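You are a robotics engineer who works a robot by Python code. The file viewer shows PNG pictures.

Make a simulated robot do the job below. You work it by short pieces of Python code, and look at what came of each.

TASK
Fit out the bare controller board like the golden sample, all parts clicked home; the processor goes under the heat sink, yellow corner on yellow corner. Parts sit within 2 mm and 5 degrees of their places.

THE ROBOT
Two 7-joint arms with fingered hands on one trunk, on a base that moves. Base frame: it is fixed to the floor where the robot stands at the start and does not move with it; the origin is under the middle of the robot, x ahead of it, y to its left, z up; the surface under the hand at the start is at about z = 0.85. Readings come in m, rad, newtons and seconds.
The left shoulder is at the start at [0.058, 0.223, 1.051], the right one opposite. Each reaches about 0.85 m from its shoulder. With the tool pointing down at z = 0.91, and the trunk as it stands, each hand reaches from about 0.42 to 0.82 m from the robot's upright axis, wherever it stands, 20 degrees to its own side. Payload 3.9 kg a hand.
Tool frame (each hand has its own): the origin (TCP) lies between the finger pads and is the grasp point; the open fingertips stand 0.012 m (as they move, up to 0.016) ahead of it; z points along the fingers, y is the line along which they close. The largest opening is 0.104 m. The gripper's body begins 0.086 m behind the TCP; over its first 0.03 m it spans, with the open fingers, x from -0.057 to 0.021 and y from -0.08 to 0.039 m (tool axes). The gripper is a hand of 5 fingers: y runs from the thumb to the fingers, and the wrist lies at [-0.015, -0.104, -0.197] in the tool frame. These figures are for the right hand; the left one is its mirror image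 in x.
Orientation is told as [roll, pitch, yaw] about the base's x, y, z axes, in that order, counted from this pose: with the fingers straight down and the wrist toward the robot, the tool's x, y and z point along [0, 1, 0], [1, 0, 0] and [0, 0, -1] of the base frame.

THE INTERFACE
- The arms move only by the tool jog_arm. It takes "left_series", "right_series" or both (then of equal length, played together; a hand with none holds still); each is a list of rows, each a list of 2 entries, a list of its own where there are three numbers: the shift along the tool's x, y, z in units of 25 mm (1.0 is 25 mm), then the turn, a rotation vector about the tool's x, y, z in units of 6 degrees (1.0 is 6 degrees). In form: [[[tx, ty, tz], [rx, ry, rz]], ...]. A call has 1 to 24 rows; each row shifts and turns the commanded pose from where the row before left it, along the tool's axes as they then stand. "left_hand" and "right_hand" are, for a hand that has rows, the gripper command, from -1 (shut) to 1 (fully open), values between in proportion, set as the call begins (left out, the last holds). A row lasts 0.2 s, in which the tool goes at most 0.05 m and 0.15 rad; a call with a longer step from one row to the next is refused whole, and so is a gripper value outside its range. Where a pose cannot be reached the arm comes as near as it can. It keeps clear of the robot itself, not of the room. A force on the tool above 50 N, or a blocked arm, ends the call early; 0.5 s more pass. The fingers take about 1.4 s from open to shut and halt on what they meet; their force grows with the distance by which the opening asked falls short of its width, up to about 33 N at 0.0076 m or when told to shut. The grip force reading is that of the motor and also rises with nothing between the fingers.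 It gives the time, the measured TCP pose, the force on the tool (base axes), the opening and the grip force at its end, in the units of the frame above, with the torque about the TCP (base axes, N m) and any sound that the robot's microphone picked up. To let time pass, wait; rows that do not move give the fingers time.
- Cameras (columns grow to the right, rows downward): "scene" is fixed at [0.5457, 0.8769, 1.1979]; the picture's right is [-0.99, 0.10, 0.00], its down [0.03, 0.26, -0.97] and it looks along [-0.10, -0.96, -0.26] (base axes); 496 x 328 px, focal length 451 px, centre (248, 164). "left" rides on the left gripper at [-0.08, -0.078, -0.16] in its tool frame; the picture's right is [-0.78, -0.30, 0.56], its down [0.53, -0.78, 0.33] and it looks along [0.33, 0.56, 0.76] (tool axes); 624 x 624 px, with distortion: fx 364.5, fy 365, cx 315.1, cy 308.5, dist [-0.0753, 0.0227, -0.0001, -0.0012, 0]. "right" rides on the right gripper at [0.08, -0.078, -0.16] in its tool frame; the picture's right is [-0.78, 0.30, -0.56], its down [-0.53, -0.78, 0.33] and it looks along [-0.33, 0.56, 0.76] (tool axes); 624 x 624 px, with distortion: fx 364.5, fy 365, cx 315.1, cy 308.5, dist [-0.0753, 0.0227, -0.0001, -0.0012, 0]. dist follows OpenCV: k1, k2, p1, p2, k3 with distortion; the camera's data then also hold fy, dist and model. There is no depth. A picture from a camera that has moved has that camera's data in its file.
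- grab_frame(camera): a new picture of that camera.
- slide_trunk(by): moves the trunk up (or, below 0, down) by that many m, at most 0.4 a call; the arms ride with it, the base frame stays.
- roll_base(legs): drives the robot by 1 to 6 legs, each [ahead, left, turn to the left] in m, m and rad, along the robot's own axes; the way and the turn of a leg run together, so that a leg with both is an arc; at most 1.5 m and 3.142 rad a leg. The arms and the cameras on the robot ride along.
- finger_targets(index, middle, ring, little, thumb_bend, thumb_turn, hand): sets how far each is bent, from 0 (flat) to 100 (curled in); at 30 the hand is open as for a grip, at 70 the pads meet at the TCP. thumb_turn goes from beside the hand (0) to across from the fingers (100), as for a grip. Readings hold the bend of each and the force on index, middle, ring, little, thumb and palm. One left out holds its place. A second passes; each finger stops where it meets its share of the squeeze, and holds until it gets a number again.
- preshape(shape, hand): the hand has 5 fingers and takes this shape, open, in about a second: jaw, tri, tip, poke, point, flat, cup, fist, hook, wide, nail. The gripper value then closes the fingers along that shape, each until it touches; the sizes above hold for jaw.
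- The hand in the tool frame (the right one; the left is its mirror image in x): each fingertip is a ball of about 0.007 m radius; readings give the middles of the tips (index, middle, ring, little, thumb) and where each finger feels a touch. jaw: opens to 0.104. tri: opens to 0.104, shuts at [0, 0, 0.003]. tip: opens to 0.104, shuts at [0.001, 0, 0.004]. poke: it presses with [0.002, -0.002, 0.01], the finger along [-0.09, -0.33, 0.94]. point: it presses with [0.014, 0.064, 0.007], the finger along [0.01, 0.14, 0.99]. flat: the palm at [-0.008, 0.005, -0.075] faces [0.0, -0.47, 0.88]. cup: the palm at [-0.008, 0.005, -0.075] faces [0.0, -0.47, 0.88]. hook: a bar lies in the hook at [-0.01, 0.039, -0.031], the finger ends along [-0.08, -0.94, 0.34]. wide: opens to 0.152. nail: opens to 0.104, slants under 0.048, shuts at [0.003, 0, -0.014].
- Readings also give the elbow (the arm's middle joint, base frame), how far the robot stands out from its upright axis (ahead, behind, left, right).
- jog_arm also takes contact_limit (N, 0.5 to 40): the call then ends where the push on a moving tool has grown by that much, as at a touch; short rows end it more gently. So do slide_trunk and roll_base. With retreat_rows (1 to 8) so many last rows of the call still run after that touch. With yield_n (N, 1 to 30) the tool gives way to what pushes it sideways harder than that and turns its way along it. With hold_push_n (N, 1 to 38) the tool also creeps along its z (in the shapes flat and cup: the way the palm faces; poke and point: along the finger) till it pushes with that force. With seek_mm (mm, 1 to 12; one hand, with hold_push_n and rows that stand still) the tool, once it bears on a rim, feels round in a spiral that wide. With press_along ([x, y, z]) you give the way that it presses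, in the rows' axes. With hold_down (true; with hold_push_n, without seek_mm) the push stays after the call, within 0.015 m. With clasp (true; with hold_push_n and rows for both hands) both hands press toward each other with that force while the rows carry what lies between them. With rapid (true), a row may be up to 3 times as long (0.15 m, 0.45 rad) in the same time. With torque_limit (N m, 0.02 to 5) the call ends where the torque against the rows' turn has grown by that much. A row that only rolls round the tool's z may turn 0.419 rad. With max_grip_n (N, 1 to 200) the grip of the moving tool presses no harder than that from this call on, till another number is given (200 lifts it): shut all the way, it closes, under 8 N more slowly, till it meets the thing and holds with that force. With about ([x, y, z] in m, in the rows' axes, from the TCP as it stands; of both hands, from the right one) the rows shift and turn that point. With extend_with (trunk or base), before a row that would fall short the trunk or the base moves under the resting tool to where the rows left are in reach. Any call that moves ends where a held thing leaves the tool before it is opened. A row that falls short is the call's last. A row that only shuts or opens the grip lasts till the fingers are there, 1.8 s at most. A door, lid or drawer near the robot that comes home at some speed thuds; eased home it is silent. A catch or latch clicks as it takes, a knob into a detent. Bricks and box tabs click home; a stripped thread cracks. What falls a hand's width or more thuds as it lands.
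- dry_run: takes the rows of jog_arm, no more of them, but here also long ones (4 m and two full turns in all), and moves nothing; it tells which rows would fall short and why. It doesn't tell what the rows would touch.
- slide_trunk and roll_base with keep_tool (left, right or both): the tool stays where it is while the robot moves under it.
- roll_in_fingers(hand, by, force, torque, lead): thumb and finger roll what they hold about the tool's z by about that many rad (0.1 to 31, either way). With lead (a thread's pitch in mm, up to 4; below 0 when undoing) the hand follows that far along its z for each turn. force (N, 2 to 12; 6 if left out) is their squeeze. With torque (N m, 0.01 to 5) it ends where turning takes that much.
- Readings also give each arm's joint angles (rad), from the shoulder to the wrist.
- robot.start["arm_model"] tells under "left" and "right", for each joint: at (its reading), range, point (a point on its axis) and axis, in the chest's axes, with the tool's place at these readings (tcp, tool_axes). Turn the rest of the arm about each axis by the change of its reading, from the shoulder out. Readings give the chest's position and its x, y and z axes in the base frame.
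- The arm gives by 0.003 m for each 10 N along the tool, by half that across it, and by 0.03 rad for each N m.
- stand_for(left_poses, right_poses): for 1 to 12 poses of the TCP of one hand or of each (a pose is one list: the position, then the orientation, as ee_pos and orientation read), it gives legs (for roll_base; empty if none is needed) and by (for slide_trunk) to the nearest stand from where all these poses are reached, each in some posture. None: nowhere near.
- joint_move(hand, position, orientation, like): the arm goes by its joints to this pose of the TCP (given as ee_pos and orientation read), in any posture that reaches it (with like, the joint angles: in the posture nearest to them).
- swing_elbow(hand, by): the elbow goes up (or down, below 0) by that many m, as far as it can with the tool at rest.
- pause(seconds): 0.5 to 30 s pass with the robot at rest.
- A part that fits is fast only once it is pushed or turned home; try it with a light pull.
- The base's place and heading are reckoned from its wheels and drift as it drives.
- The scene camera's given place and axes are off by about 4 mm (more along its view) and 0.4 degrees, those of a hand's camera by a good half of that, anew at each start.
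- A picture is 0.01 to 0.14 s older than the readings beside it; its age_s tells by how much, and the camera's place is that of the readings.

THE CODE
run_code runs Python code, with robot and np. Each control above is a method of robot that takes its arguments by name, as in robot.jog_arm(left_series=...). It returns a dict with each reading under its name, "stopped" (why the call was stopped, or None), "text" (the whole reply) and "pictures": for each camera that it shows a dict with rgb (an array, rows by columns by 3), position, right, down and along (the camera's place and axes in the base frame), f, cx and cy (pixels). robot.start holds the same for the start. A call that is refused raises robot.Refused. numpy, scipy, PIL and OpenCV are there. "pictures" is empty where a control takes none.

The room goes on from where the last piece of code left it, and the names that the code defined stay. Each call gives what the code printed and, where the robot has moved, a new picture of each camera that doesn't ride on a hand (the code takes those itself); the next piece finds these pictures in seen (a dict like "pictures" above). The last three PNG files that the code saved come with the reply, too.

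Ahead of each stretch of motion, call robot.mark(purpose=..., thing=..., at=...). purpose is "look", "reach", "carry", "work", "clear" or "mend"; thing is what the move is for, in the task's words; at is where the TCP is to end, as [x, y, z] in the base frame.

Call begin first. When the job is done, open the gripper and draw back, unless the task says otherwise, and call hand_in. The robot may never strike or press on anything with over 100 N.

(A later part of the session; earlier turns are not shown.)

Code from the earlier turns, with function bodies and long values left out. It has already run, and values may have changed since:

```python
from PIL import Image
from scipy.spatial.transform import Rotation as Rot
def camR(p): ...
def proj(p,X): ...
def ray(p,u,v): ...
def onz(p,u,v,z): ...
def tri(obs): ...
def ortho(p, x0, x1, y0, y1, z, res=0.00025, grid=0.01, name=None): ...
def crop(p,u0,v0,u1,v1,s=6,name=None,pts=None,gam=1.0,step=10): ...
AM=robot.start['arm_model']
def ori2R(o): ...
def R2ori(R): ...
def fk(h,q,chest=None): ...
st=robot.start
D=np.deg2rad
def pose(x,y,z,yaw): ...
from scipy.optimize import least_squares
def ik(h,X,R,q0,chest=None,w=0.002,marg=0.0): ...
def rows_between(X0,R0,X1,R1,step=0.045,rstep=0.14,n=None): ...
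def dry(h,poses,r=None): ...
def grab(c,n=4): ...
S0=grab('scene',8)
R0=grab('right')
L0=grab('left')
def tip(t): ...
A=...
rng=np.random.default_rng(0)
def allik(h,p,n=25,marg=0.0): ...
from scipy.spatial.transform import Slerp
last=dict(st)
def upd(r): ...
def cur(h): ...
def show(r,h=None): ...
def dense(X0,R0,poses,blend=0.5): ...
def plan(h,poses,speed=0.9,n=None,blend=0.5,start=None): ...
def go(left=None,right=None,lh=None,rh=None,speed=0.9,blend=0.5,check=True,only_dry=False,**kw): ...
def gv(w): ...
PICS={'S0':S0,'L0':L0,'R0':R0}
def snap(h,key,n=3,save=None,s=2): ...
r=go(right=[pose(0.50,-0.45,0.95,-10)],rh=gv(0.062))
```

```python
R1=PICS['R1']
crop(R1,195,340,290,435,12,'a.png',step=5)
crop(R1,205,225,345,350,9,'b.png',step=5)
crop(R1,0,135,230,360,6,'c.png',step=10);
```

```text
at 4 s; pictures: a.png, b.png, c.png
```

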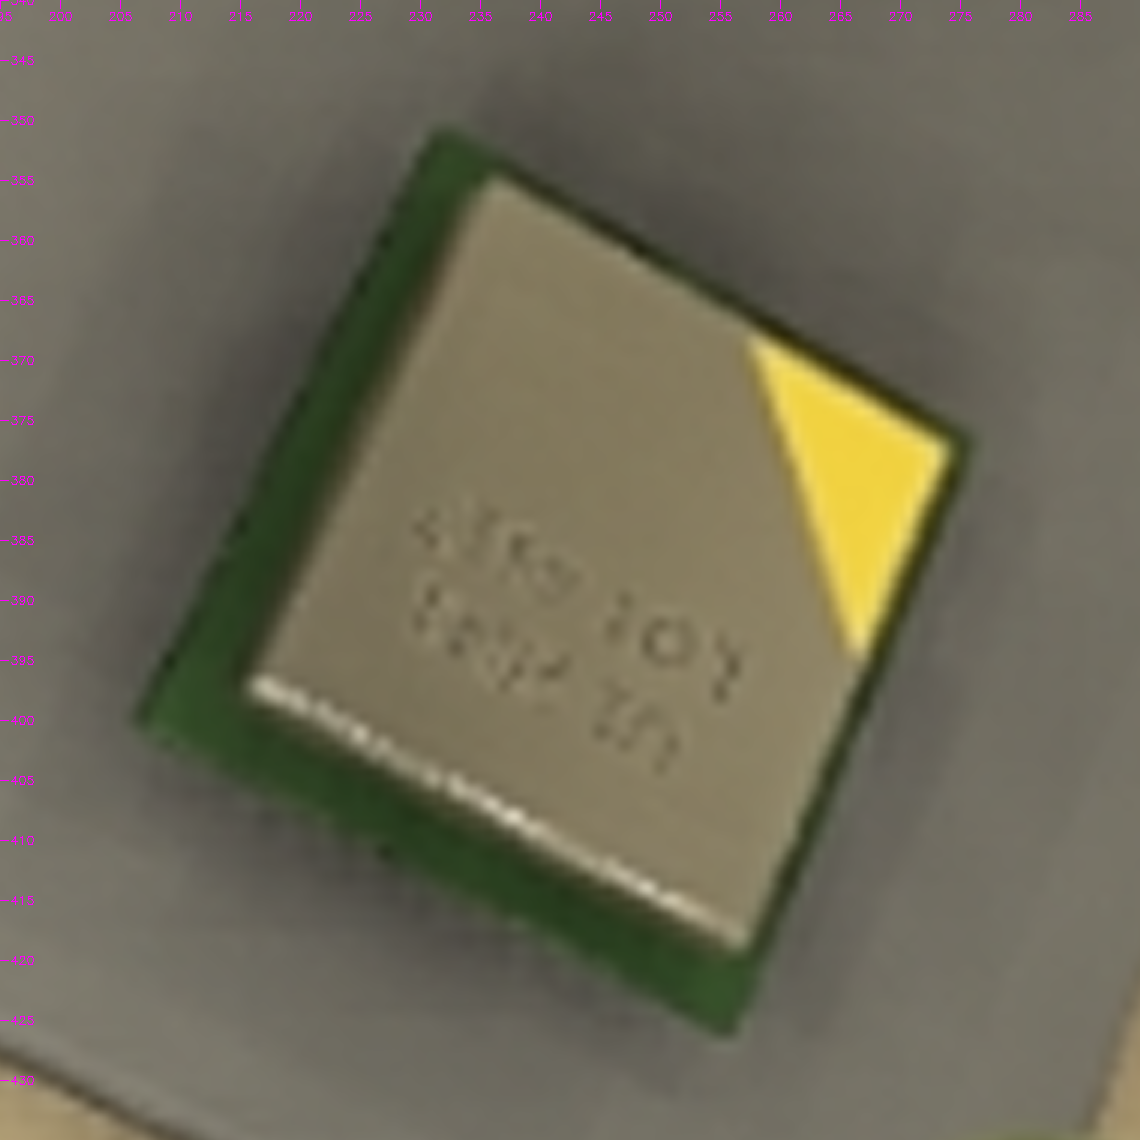

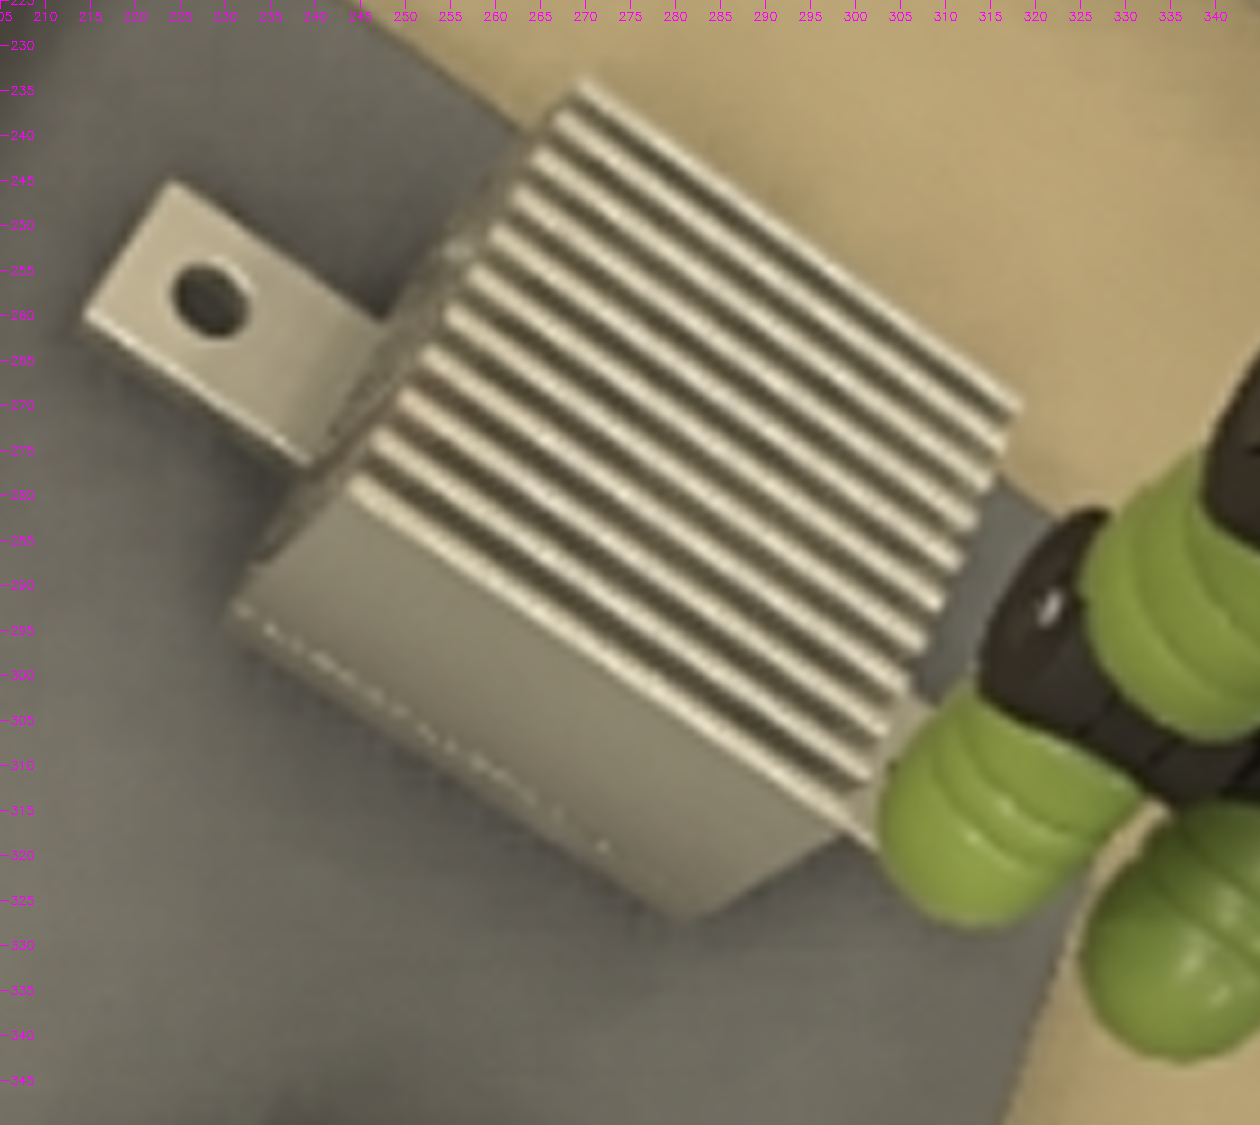

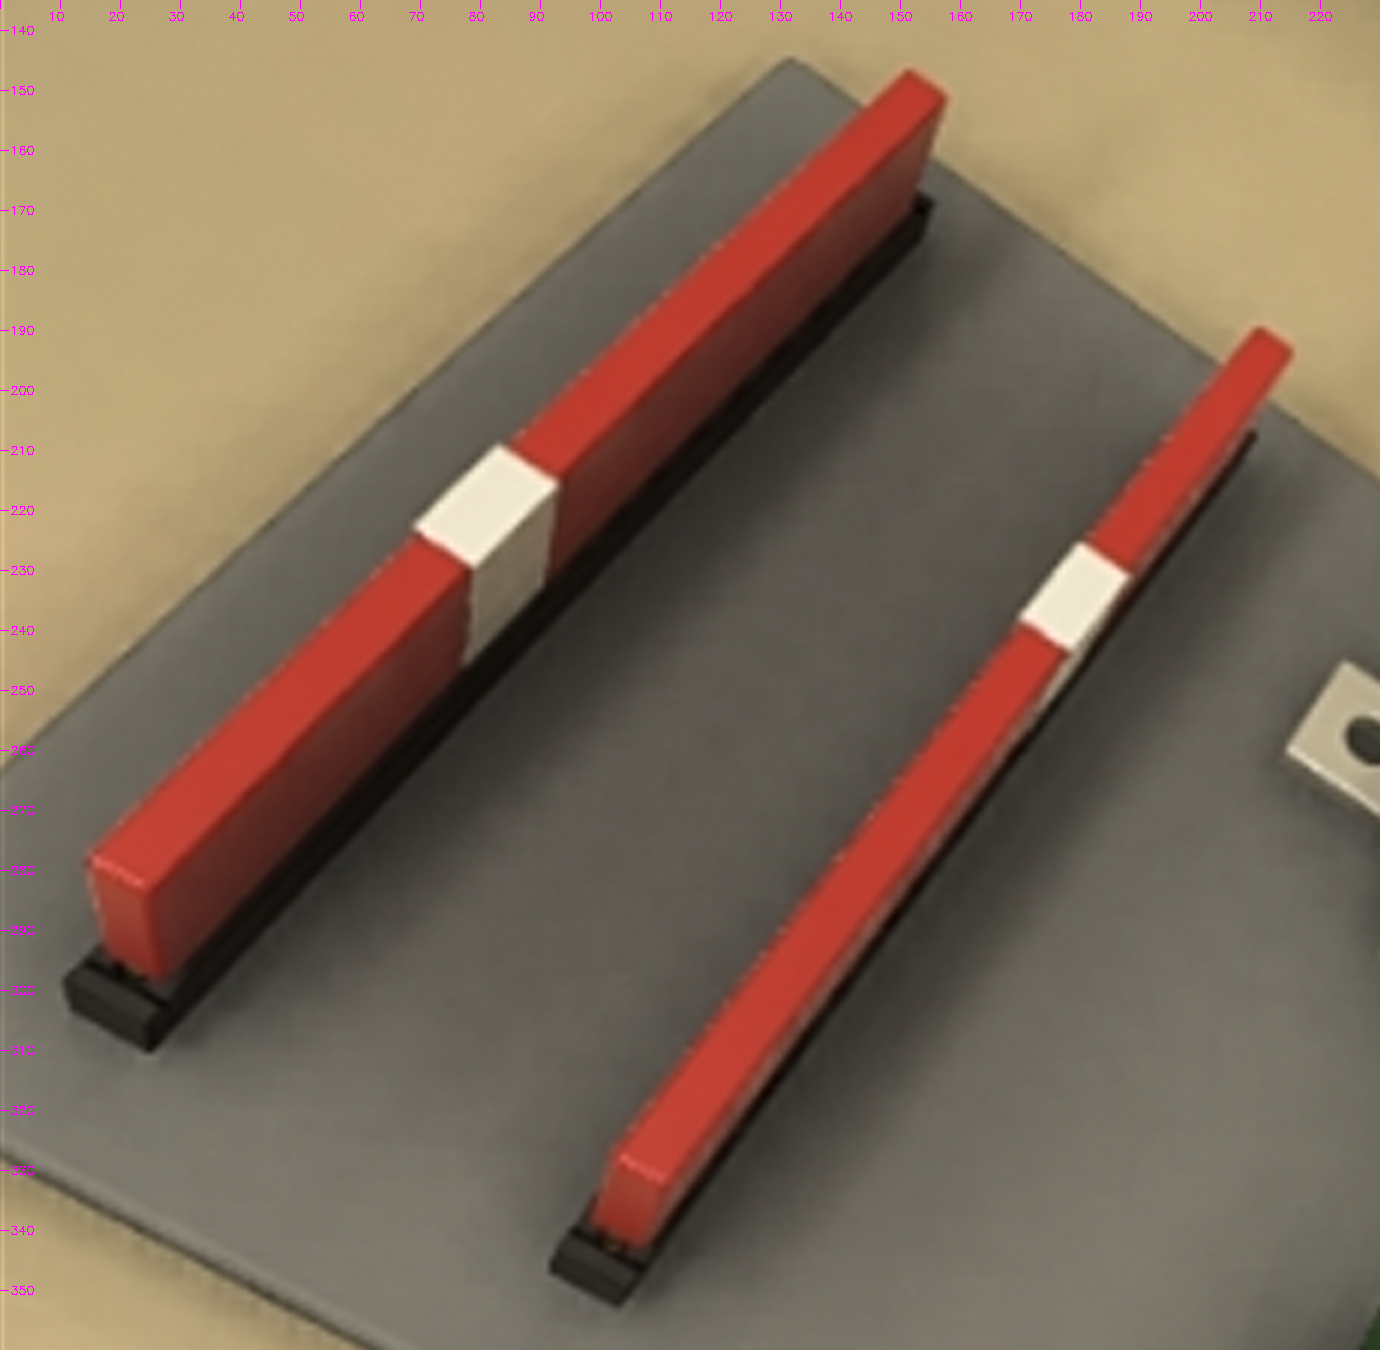

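```python
cor={'tray':((267.6,311.3),(131.7,144.5)),'hole':((307.6,374),(228.4,258.3)),'tab1':((306.3,366.3),(224,244.8)),'tab2':((300.9,374.7),(214.1,259.7)),
'lab1':((255.3,362.6),(81,219.2)),'lab2':((291.3,368),(179.2,234.4)),'lid1':((309.2,426),(236.2,354.4)),'lid2':((299.3,446.5),(215.7,397.3)),
'fin1':((329.8,364.4),(269.8,233.2)),'fin2':((316.3,389.3),(243.5,279.3))}
for k,(a,b) in cor.items(): print(k,tri([(R0,*a),(R1,*b)]))
for z in (0.860,0.865,0.87):
    c=np.array([onz(R1,u,v,z) for u,v in [(236.2,354.4),(274.2,377.4),(257.5,419.0),(215.7,397.0)]])
    print(z,c.mean(0),np.linalg.norm(c-np.roll(c,1,0),axis=1),[np.rad2deg(np.arctan2(*(c[i]-c[i-1])[1::-1])).round(1) for i in range(4)])
# fingertips in picture
X,R=R1['tcp']; tp=X+R1['tips']@R.T
print(proj(R1,tp), R.T@(R1['position']-X))
crop(R1,250,270,370,480,6,'a.png',pts=tp);
S1=snap('scene','S1',6); crop(S1,165,80,260,180,12,'b.png',pts=tp);
```

```text
tray (array([ 0.6682, -0.3054,  0.8535]), [array([ 0.1, -0. ]), array([-0.1,  0.1])])
hole (array([ 0.6059, -0.4094,  0.8596]), [array([ 0.1, -0. ]), array([-0.2,  0.1])])
tab1 (array([ 0.6165, -0.4026,  0.8592]), [array([-0.1,  0. ]), array([ 0.1, -0.1])])
tab2 (array([ 0.5996, -0.3994,  0.8579]), [array([ 0.1, -0.1]), array([-0.2,  0.2])])
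lab1 (array([ 0.5655, -0.3117,  0.8864]), [array([ 0.1, -0.1]), array([-0.2,  0.2])])
lab2 (array([ 0.5869, -0.3666,  0.8871]), [array([ 0.1, -0.1]), array([-0.2,  0.1])])
lid1 (array([ 0.5261, -0.4342,  0.8734]), [array([ 0., -0.]), array([-0.,  0.])])
lid2 (array([ 0.4923, -0.4285,  0.8743]), [array([ 0.1, -0.4]), array([-0.2,  0.8])])
fin1 (array([ 0.6284, -0.4288,  0.8856]), [array([ 0.1, -0. ]), array([-0.2,  0.1])])
fin2 (array([ 0.5792, -0.4204,  0.8834]), [array([-0.1,  0. ]), array([ 0.1, -0.1])])
0.86 [ 0.5107 -0.4528  0.86  ] [0.0352 0.0351 0.0346 0.0351] [np.float64(-9.5), np.float64(-100.7), np.float64(170.4), np.float64(80.2)]
0.865 [ 0.5092 -0.4509  0.865 ] [0.0345 0.0344 0.0339 0.0344] [np.float64(-9.5), np.float64(-100.7), np.float64(170.4), np.float64(80.2)]
0.87 [ 0.5077 -0.449   0.87  ] [0.0338 0.0337 0.0332 0.0337] [np.float64(-9.5), np.float64(-100.7), np.float64(170.4), np.float64(80.2)]
[[314.0769 312.6759]
 [335.9921 328.7874]
 [420.4086 395.0061]
 [448.8103 405.4907]
 [280.623  448.6914]] [ 0.0799 -0.0772 -0.1591]
at 4 s; pictures: a.png, b.png
```

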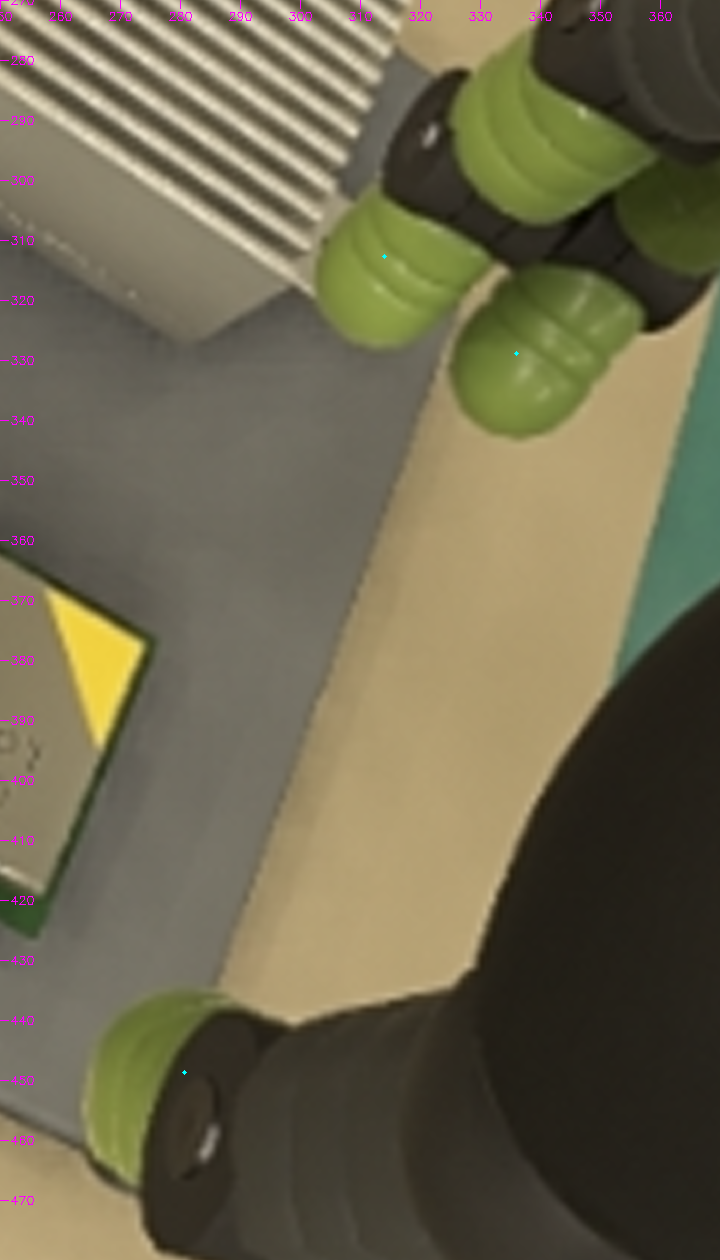

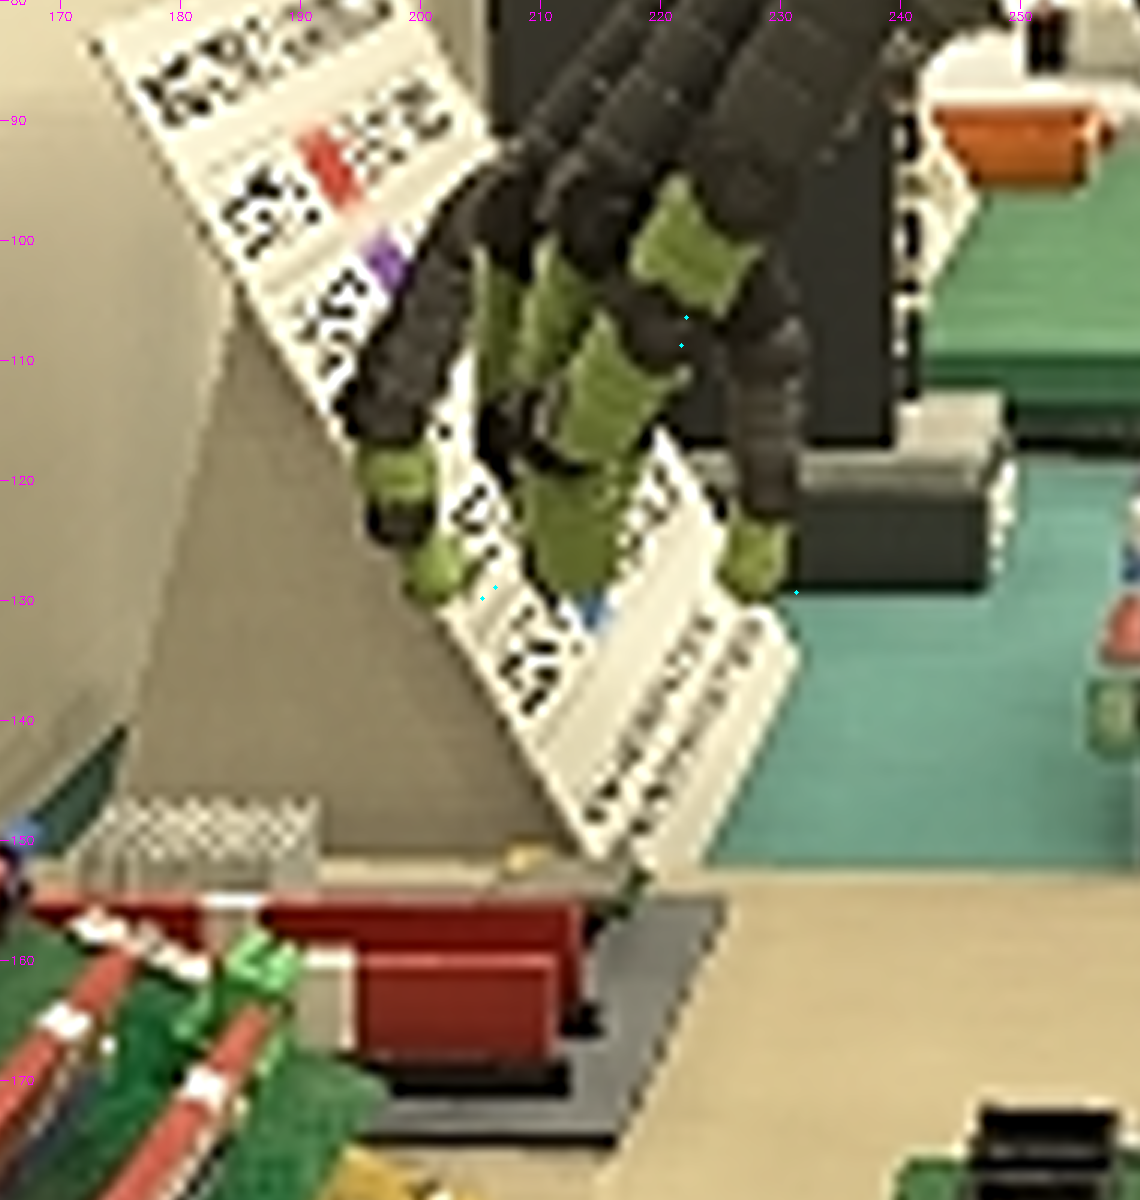

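```python
def Rz(a): return Rot.from_euler('z',a).as_matrix()
def f(v):
    cx,cy,a,w,W,z1,z2,z0=v; Rm=Rz(a); c=np.array([cx,cy,0]); res=[]
    def P_(sx,sy,s,z): return c+Rm@np.array([sx*s/2,sy*s/2,z])
    for (sx,sy,s,z),uv,p in [((1,1,w,z0),(236.0,354.2),R1),((1,-1,w,z0),(274.4,377.4),R1),((-1,-1,w,z0),(257.6,419.2),R1),((-1,1,w,z0),(215.7,397.0),R1),
        ((1,1,W,z1),(231.9,350.1),R1),((1,-1,W,z1),(276.4,376.0),R1),((-1,1,W,z2),(206,400),R1),((-1,-1,W,z2),(255.8,426.9),R1),
        ((1,1,w,z0),(309.2,426),R0),((-1,1,w,z0),(299.2,446.5),R0),((-1,1,W,z2),(294.5,446.5),R0)]:
        res+=list(proj(p,P_(sx,sy,s,z))-uv)
    return res
s=least_squares(f,[0.507,-0.448,-0.17,0.033,0.038,0.87,0.866,0.873]); print(s.x,np.round(s.fun,1))
crop(L0,520,330,624,430,12,'a.png',step=5,gam=0.7)
crop(S0,235,175,285,220,24,'b.png',step=5,gam=0.6)
crop(R0,0,335,100,460,10,'c.png',step=5,gam=0.5);
```

```text
[ 0.5067 -0.4477 -0.1726  0.0333  0.0399  0.8689  0.8678  0.8736] [ 0.2  0.3  0.2 -0.4 -0.3  0.  -0.3  0.1 -0.2 -0.1  0.3  0.4 -0.   0.5  0.  -0.4  0.1  0.   0.1 -0.9  0.1  0. ]
at 4 s; pictures: a.png, b.png, c.png
```

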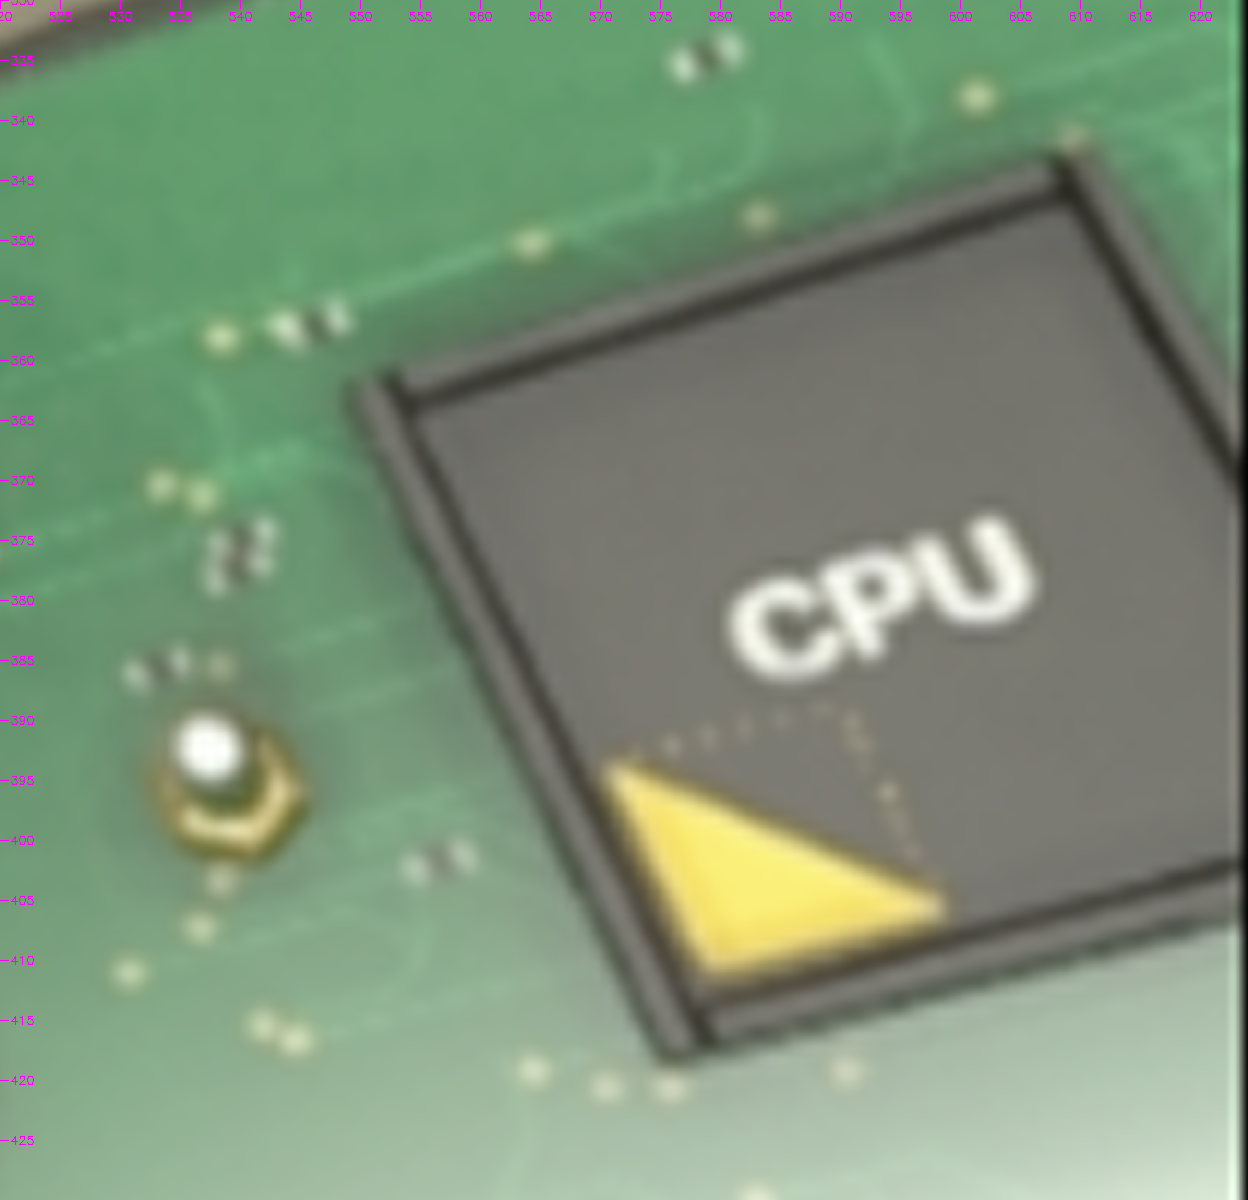

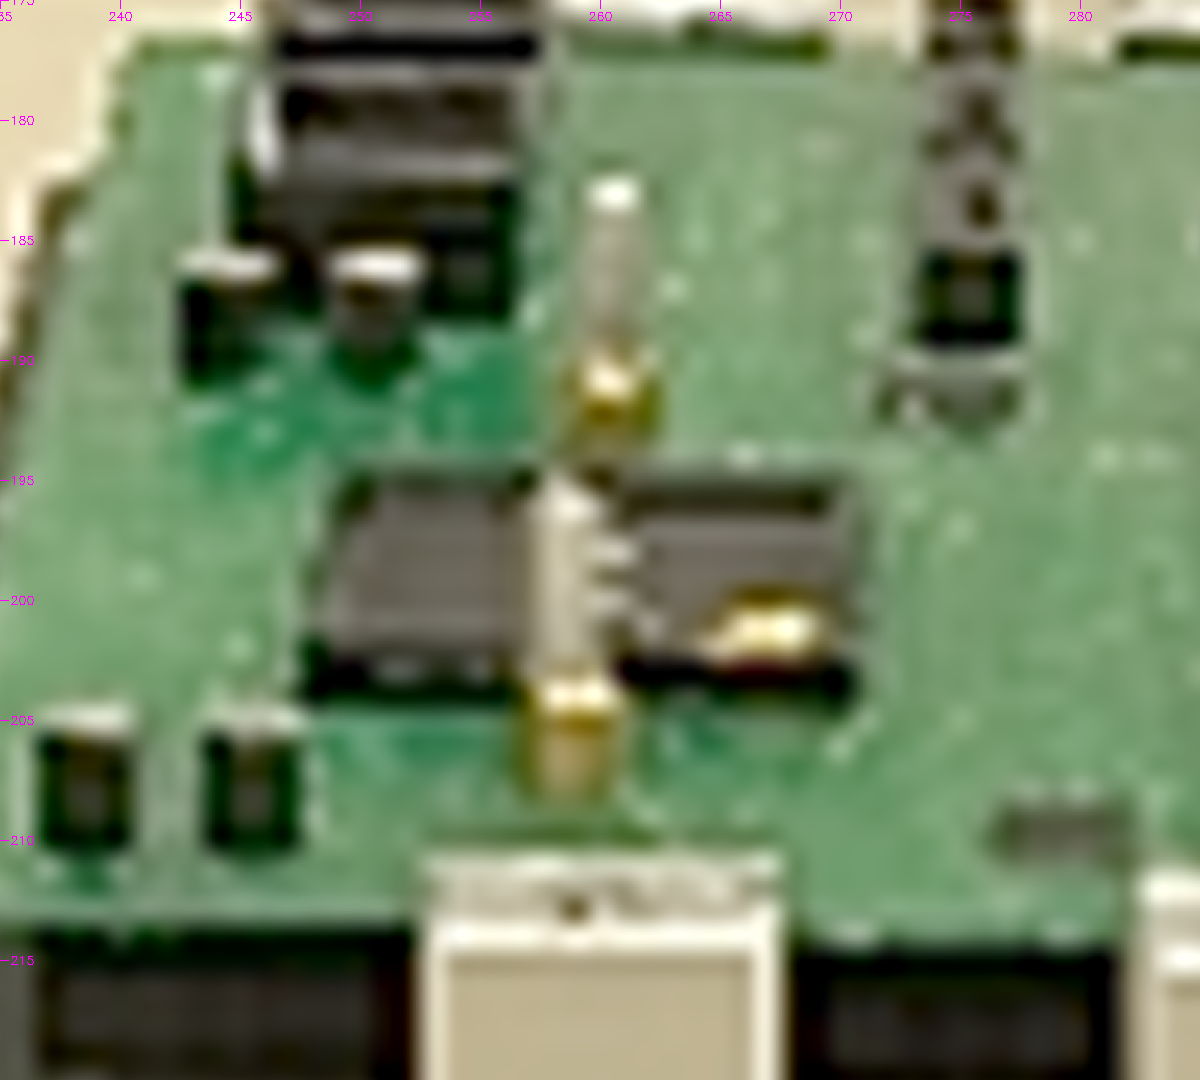

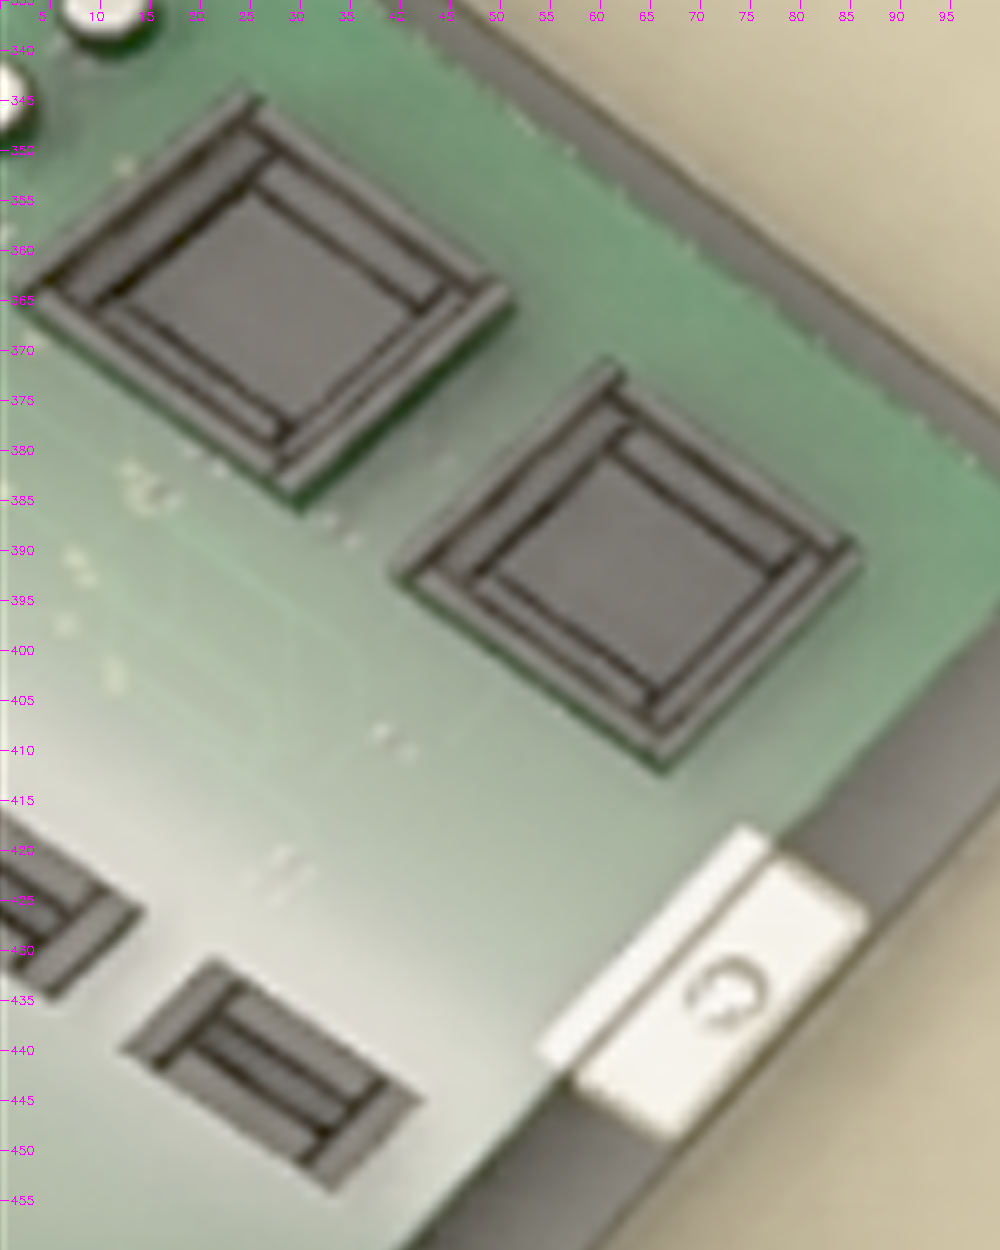

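```python
PICS['R0']['tips']=np.array(st['right_fingertips']);PICS['L0']['tips']=np.array(st['left_fingertips'])
def tipsW(p): X,R=p['tcp']; return X+p['tips']@R.T
a=crop(R0,300,250,400,340,7,pts=tipsW(R0),step=5); b=crop(R0,235,455,335,545,7,pts=tipsW(R0),step=5)
c=crop(L0,235,250,335,340,7,pts=tipsW(L0),step=5); d=crop(L0,300,435,400,525,7,pts=tipsW(L0),step=5)
Image.fromarray(np.vstack([np.hstack([a,b]),np.hstack([c,d])])).save('a.png')
print(proj(R0,tipsW(R0)),proj(L0,tipsW(L0)))
crop(S0,195,85,305,140,13,'b.png',pts=tipsW(L0),step=5);
print(proj(S0,tipsW(L0)))
```

```text
[[324.9757 288.6481]
 [345.7776 302.5556]
 [368.5608 314.9201]
 [405.0879 321.0638]
 [261.2864 490.1591]] [[304.595  290.6121]
 [284.8825 302.9144]
 [260.5809 313.8847]
 [222.0823 321.8406]
 [367.1095 492.721 ]]
[[218.5946 125.1886]
 [217.7611 127.5048]
 [217.301  127.1277]
 [220.0683 116.0807]
 [288.2401 124.0483]]
at 4 s; pictures: a.png, b.png
```

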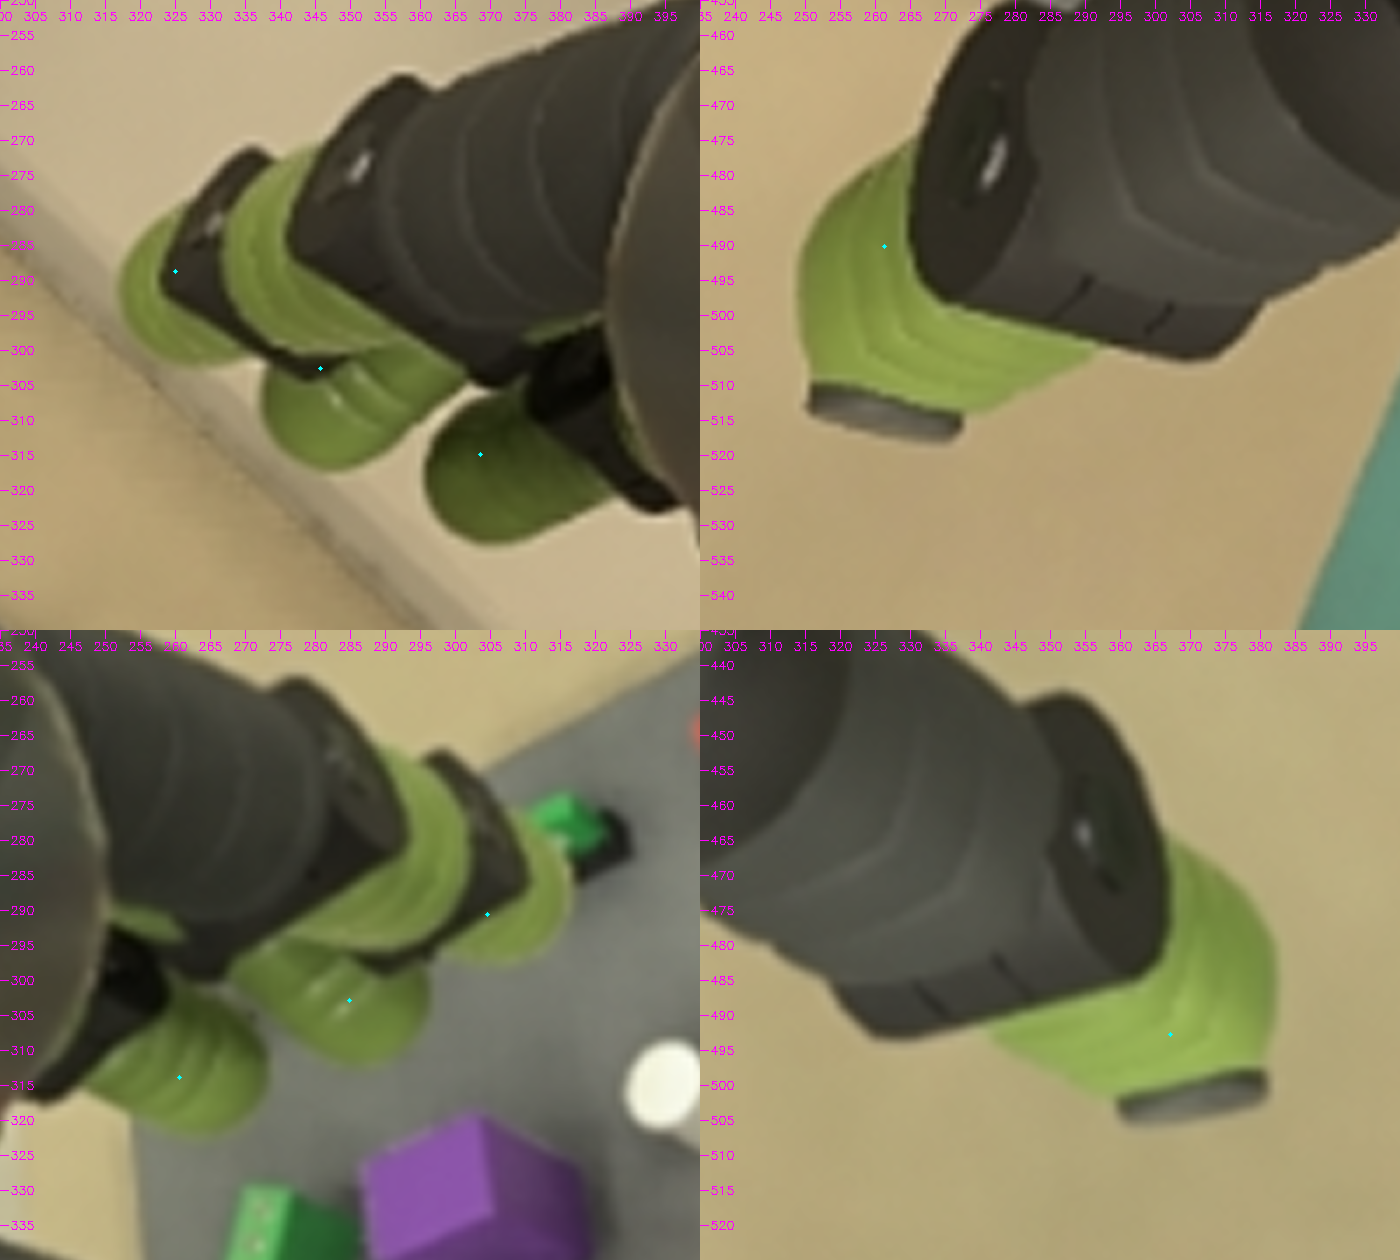

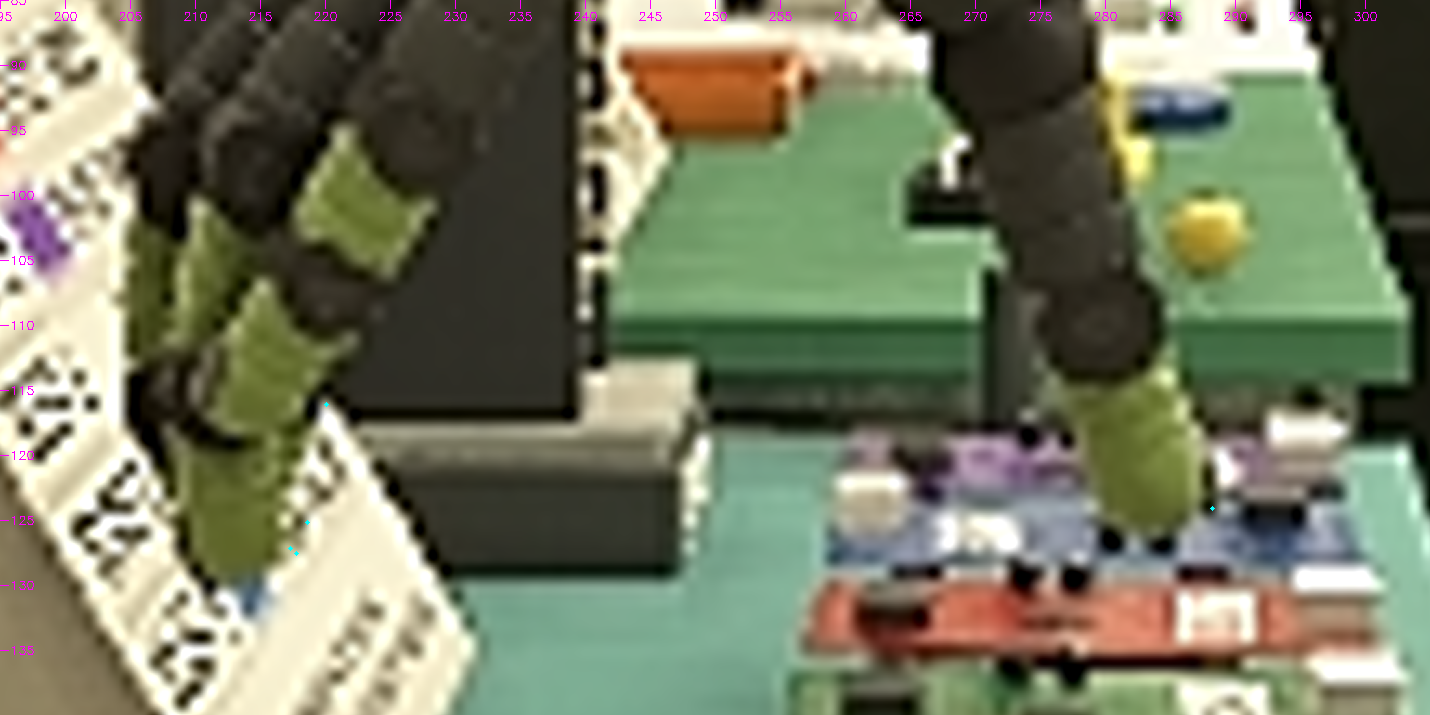

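```python
OBS={}   # name -> {pic:(u,v,sigma)}
def ob(name,**k):
    for pk,uv in k.items(): OBS.setdefault(name,{})[pk]=tuple(uv) if len(uv)==3 else (uv[0],uv[1],0.4)
for k,(a,b) in cor.items(): ob('rt_'+k,R0=a,R1=b)
ob('g_c1',L0=(389.8,116.5),R0=(114.5,105.2),S0=(105.2,164.3,.6)); ob('g_c2',L0=(394.6,126.6),R0=(106.6,112),S0=(111.3,167,.6))
ob('g_c3',L0=(502.4,45.2),R0=(187,175.6)); ob('g_c4',L0=(509,57),R0=(179.6,182.8))
ob('g_k1',L0=(414.2,131),R0=(96.8,125.4)); ob('g_k2',L0=(498,78.6),R0=(152.4,176.4))
ob('g_s1',L0=(448.4,271),R0=(3.4,199.6),S0=(179.8,217.3)); ob('g_s2',R0=(162.4,331.6),S0=(201.4,179.8))
ob('g_cs1',L0=(389.8,162.8),R0=(76,116.8)); ob('g_cs2',L0=(411.8,208.6),R0=(39.6,147))
ob('g_ch1',L0=(427.8,179.4),R0=(72.4,153.6),S0=(141.5,184.5,.6)); ob('g_ch2',L0=(531,110.2),R0=(148.6,211.6)); ob('g_ch3',L0=(606,105),R0=(163.6,256.2))
ob('g_lA',L0=(517.5,150),R0=(100.6,206.6),S0=(170.3,165.2,.6)); ob('g_lB',L0=(531.6,176.4),R0=(83,223.4),S0=(182,170.5,.6))
ob('lt_fr',L0=(361.5,240,.7),R0=(22.6,120,.7),S0=(107.5,243.5,.7)); ob('lt_nr',L0=(406.5,397.5,.7),S0=(232.3,246.8,.7))
ob('w_s1',L0=(574,587.5),S0=(329.4,224.8)); ob('w_c1',L0=(501.8,357.8),S0=(238.6,204.8)); ob('w_c2',L0=(507.8,372),S0=(245.5,204.8)); ob('w_c3',R0=(10.6,334.8),S0=(244.6,186))
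ob('w_stL',L0=(537.4,392.3),S0=(258.6,195.6)); ob('w_cs1',L0=(497,413),S0=(259.2,212.5,.6))
ob('rt_lab1',S0=(192.2,159.9)); ob('rt_lab2',S0=(184.2,155.0))
TOBS=[('R0',0,327.2,292.0,1),('R0',1,347.5,307,1),('R0',2,370.8,317.5,1),('R0',4,262.5,497.5,2),('L0',0,306,287.3,1),('L0',1,286.3,302,1),('L0',2,263,312,1),('L0',4,369,487,2),('R1',0,313.5,317,1),('R1',1,335.9,331.8,1)]
SOBS=[('L0',4,283.2,122.2,.7),('L0',1,212.6,125.6,.7),('R1',4,227.6,127.4,.6),('R1',0,201.3,127.8,.7)]
CAL={'left':np.zeros(6),'right':np.zeros(6),'scene':np.zeros(6)}; DP={}
def cal(p,c=None,dp=None):
    c=CAL[p['cam']] if c is None else c
    q=dict(p); Rc=camR(p)
    q['position']=p['position']+Rc.T@c[:3]; Rn=Rot.from_rotvec(c[3:]).as_matrix()@Rc
    if dp is not None: q['position']=q['position']+dp[:3]; Rn=Rn@Rot.from_rotvec(dp[3:]).as_matrix().T
    q['right'],q['down'],q['along']=Rn
    return q
def C(k): return cal(PICS[k],dp=DP.get(k))
from scipy.sparse import lil_matrix
def BA(extra=None,verbose=True):
    global PT
    names=[n for n in OBS if len(OBS[n])>=2]; pk=sorted({k for n in names for k in OBS[n] if PICS[k]['cam']!='scene'}|{t[0] for t in TOBS})
    X0=np.array([tri([(C(k),o[0],o[1]) for k,o in OBS[n].items()])[0] for n in names])
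    cams=['left','right','scene']; nb=18+6*len(pk)
    by={}
    for i,n in enumerate(names):
        for k,o in OBS[n].items(): by.setdefault(k,[]).append((i,)+o)
    by={k:np.array(v) for k,v in by.items()}
    def f(v):
        cs={c:v[6*i:6*i+6] for i,c in enumerate(cams)}; dps={k:v[18+6*i:24+6*i] for i,k in enumerate(pk)}; X=v[nb:].reshape(-1,3)
        Q={k:cal(PICS[k],cs[PICS[k]['cam']],dps.get(k)) for k in set(by)|set(pk)|{'S0'}}
        res=[]
        for c in cams:
            s=1.7 if c=='scene' else 1
            res.append(cs[c]/(s*np.array([.0015,.0015,.003,.004,.004,.004])))
        for k in pk: res.append(dps[k]/np.array([.0004]*3+[.0012]*3))
        for k,a in by.items(): res.append(((proj(Q[k],X[a[:,0].astype(int)])-a[:,1:3])/a[:,3:4]).ravel())
        for k,i,u,w,s in TOBS: res.append((proj(cal(PICS[k],cs[PICS[k]['cam']]),tipsW(PICS[k])[i])-[u,w])/(s*1.3))
        for k,i,u,w,s in SOBS: res.append((proj(Q['S0'],tipsW(PICS[k])[i])-[u,w])/s)
        if extra: res.append(extra(dict(zip(names,X)),Q))
        return np.concatenate(res)
    v0=np.r_[np.concatenate([CAL[c] for c in cams]),np.concatenate([DP.get(k,np.zeros(6)) for k in pk]),X0.ravel()]
    s=least_squares(f,v0,x_scale=0.001,loss='soft_l1',f_scale=2,max_nfev=25)
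    sd=np.sqrt(np.diag(np.linalg.pinv(s.jac.T@s.jac)))
    for i,c in enumerate(cams):
        CAL[c]=s.x[6*i:6*i+6].copy()
        if verbose: print(c,np.round(CAL[c]*1000,1),'+-',np.round(sd[6*i:6*i+6]*1000,1))
    for i,k in enumerate(pk): DP[k]=s.x[18+6*i:24+6*i].copy()
    PT=dict(zip(names,s.x[nb:].reshape(-1,3)))
    print('rms',np.sqrt(np.mean(s.fun**2)))
    for n in names:
        e={k:np.round(proj(C(k),PT[n])-o[:2],1) for k,o in OBS[n].items()}
        if max(np.abs(x).max() for x in e.values())>1.1: print('  big',n,e)
    return dict(zip(names,sd[nb:].reshape(-1,3)))
sd=BA()
for n in ['rt_tray','rt_lid1','rt_lid2','rt_lab1','rt_lab2','rt_hole','lt_fr','lt_nr','w_s1','w_c1','w_c3','w_stL']: print(n,np.round(PT[n]*1000,1),np.round(sd[n]*1000,1))
```

```text
left [-0.7  1.2 -3.8 -0.3  1.1  1.6] +- [0.8 0.8 1.  3.  3.  2.1]
right [-0.3 -1.9  1.  -0.2  1.3  3.2] +- [0.6 0.6 1.  2.3 2.3 1.9]
scene [ 3.7  0.1  2.3  4.4 -5.  -2.1] +- [1.8 1.7 3.1 1.8 1.8 3.7]
rms 0.4092264051251637
rt_tray [ 669.6 -304.2  852.8] [1.5 0.8 1.8]
rt_lid1 [ 527.8 -433.3  873.1] [1.5 1.5 3.7]
rt_lid2 [ 494.3 -427.6  874.3] [1.1 1.4 3.6]
rt_lab1 [ 566.6 -310.8  886.5] [0.8 0.7 1.2]
rt_lab2 [ 588.4 -365.6  886.7] [1.  0.7 1.3]
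rt_hole [ 607.6 -408.4  859. ] [1.8 1.  2.7]
lt_fr [708.8 127.8 853.7] [1.4 1.2 1.6]
lt_nr [493.  164.8 854.5] [1.1 1.2 1.6]
w_s1 [305.9 107.4 862.4] [1.  0.9 1.5]
w_c1 [472.8  62.1 892.5] [0.8 0.8 1.2]
w_c3 [450.3 -53.8 892.2] [0.8 0.8 1.2]
w_stL [432.8  53.9 906.9] [0.7 0.8 1.2]
at 4 s; pictures: none, as the robot has not moved
```

```python
def fitcpu(obs,x0,fix=None):
    def f(v):
        cx,cy,a,w,W,z1,z2,z0=v; Rm=Rz(a); c=np.array([cx,cy,0]); res=[]
        for (sx,sy,k),uv,pk in obs:
            s,z={'lid':(w,z0),'st':(W,z1),'sb':(W,z2)}[k]
            res+=list(proj(C(pk),c+Rm@np.array([sx*s/2,sy*s/2,z]))-uv)
        return res
    s=least_squares(f,x0); print(np.round(s.x*1000,1),np.rad2deg(s.x[2]),np.round(s.fun,1)); return s.x
cpuobs=[((1,1,'lid'),(236.0,354.2),'R1'),((1,-1,'lid'),(274.4,377.4),'R1'),((-1,-1,'lid'),(257.6,419.2),'R1'),((-1,1,'lid'),(215.7,397.0),'R1'),
 ((1,1,'st'),(231.9,350.1),'R1'),((1,-1,'st'),(276.4,376.0),'R1'),((-1,1,'sb'),(206,400),'R1'),((-1,-1,'sb'),(255.8,426.9),'R1'),
 ((1,1,'lid'),(309.2,426),'R0'),((-1,1,'lid'),(299.2,446.5),'R0'),((-1,1,'sb'),(294.5,446.5),'R0')]
v=fitcpu(cpuobs,[0.507,-0.448,-0.17,0.033,0.04,0.87,0.866,0.873])
print(proj(C('S0'),np.array([v[0],v[1],v[7]])+Rz(v[2])@np.array([0.0115,-0.0115,0])))
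robot.mark(purpose='reach',thing='processor',at=[v[0],v[1],0.877])
r=go(right=[pose(v[0],v[1],0.895,-10)],rh=gv(0.050))
print(r['right_fingertips'])
p=snap('right','R2'); crop(C('R2'),215,290,365,460,8,'a.png',step=5,pts=tipsW(p));
```

```text
[ 508.3 -446.8 -169.9   33.3   39.8  868.7  867.7  873.5] -9.733672656139388 [ 0.3  0.3  0.2 -0.4 -0.3  0.  -0.3  0.  -0.2 -0.1  0.3  0.4  0.   0.5  0.  -0.5  0.   0.2  0.1 -0.7  0.   0.1]
[208.9969 151.2084]
stopped: None t 4.7
right pos [ 507.8 -446.1  895.8] ori [ -0.17   0.   -10.2 ] F [0.5, -0.6, -0.4] M [-0.02, 0.03, 0.0] w 0.0457 gf 0.1 ff [0.0, 0.1, 0.0, 0.0, 0.1, 0.0]
   right joints allow a turn about the tool's z of : [5.76, -0.349]
[[0.0078, 0.0299, 0.0036], [-0.0091, 0.0299, 0.0038], [-0.0258, -0.0068, -0.0562], [-0.0357, -0.0076, -0.0618], [0.0, -0.0284, 0.0034]]
at 5 s; pictures: scene, a.png
```

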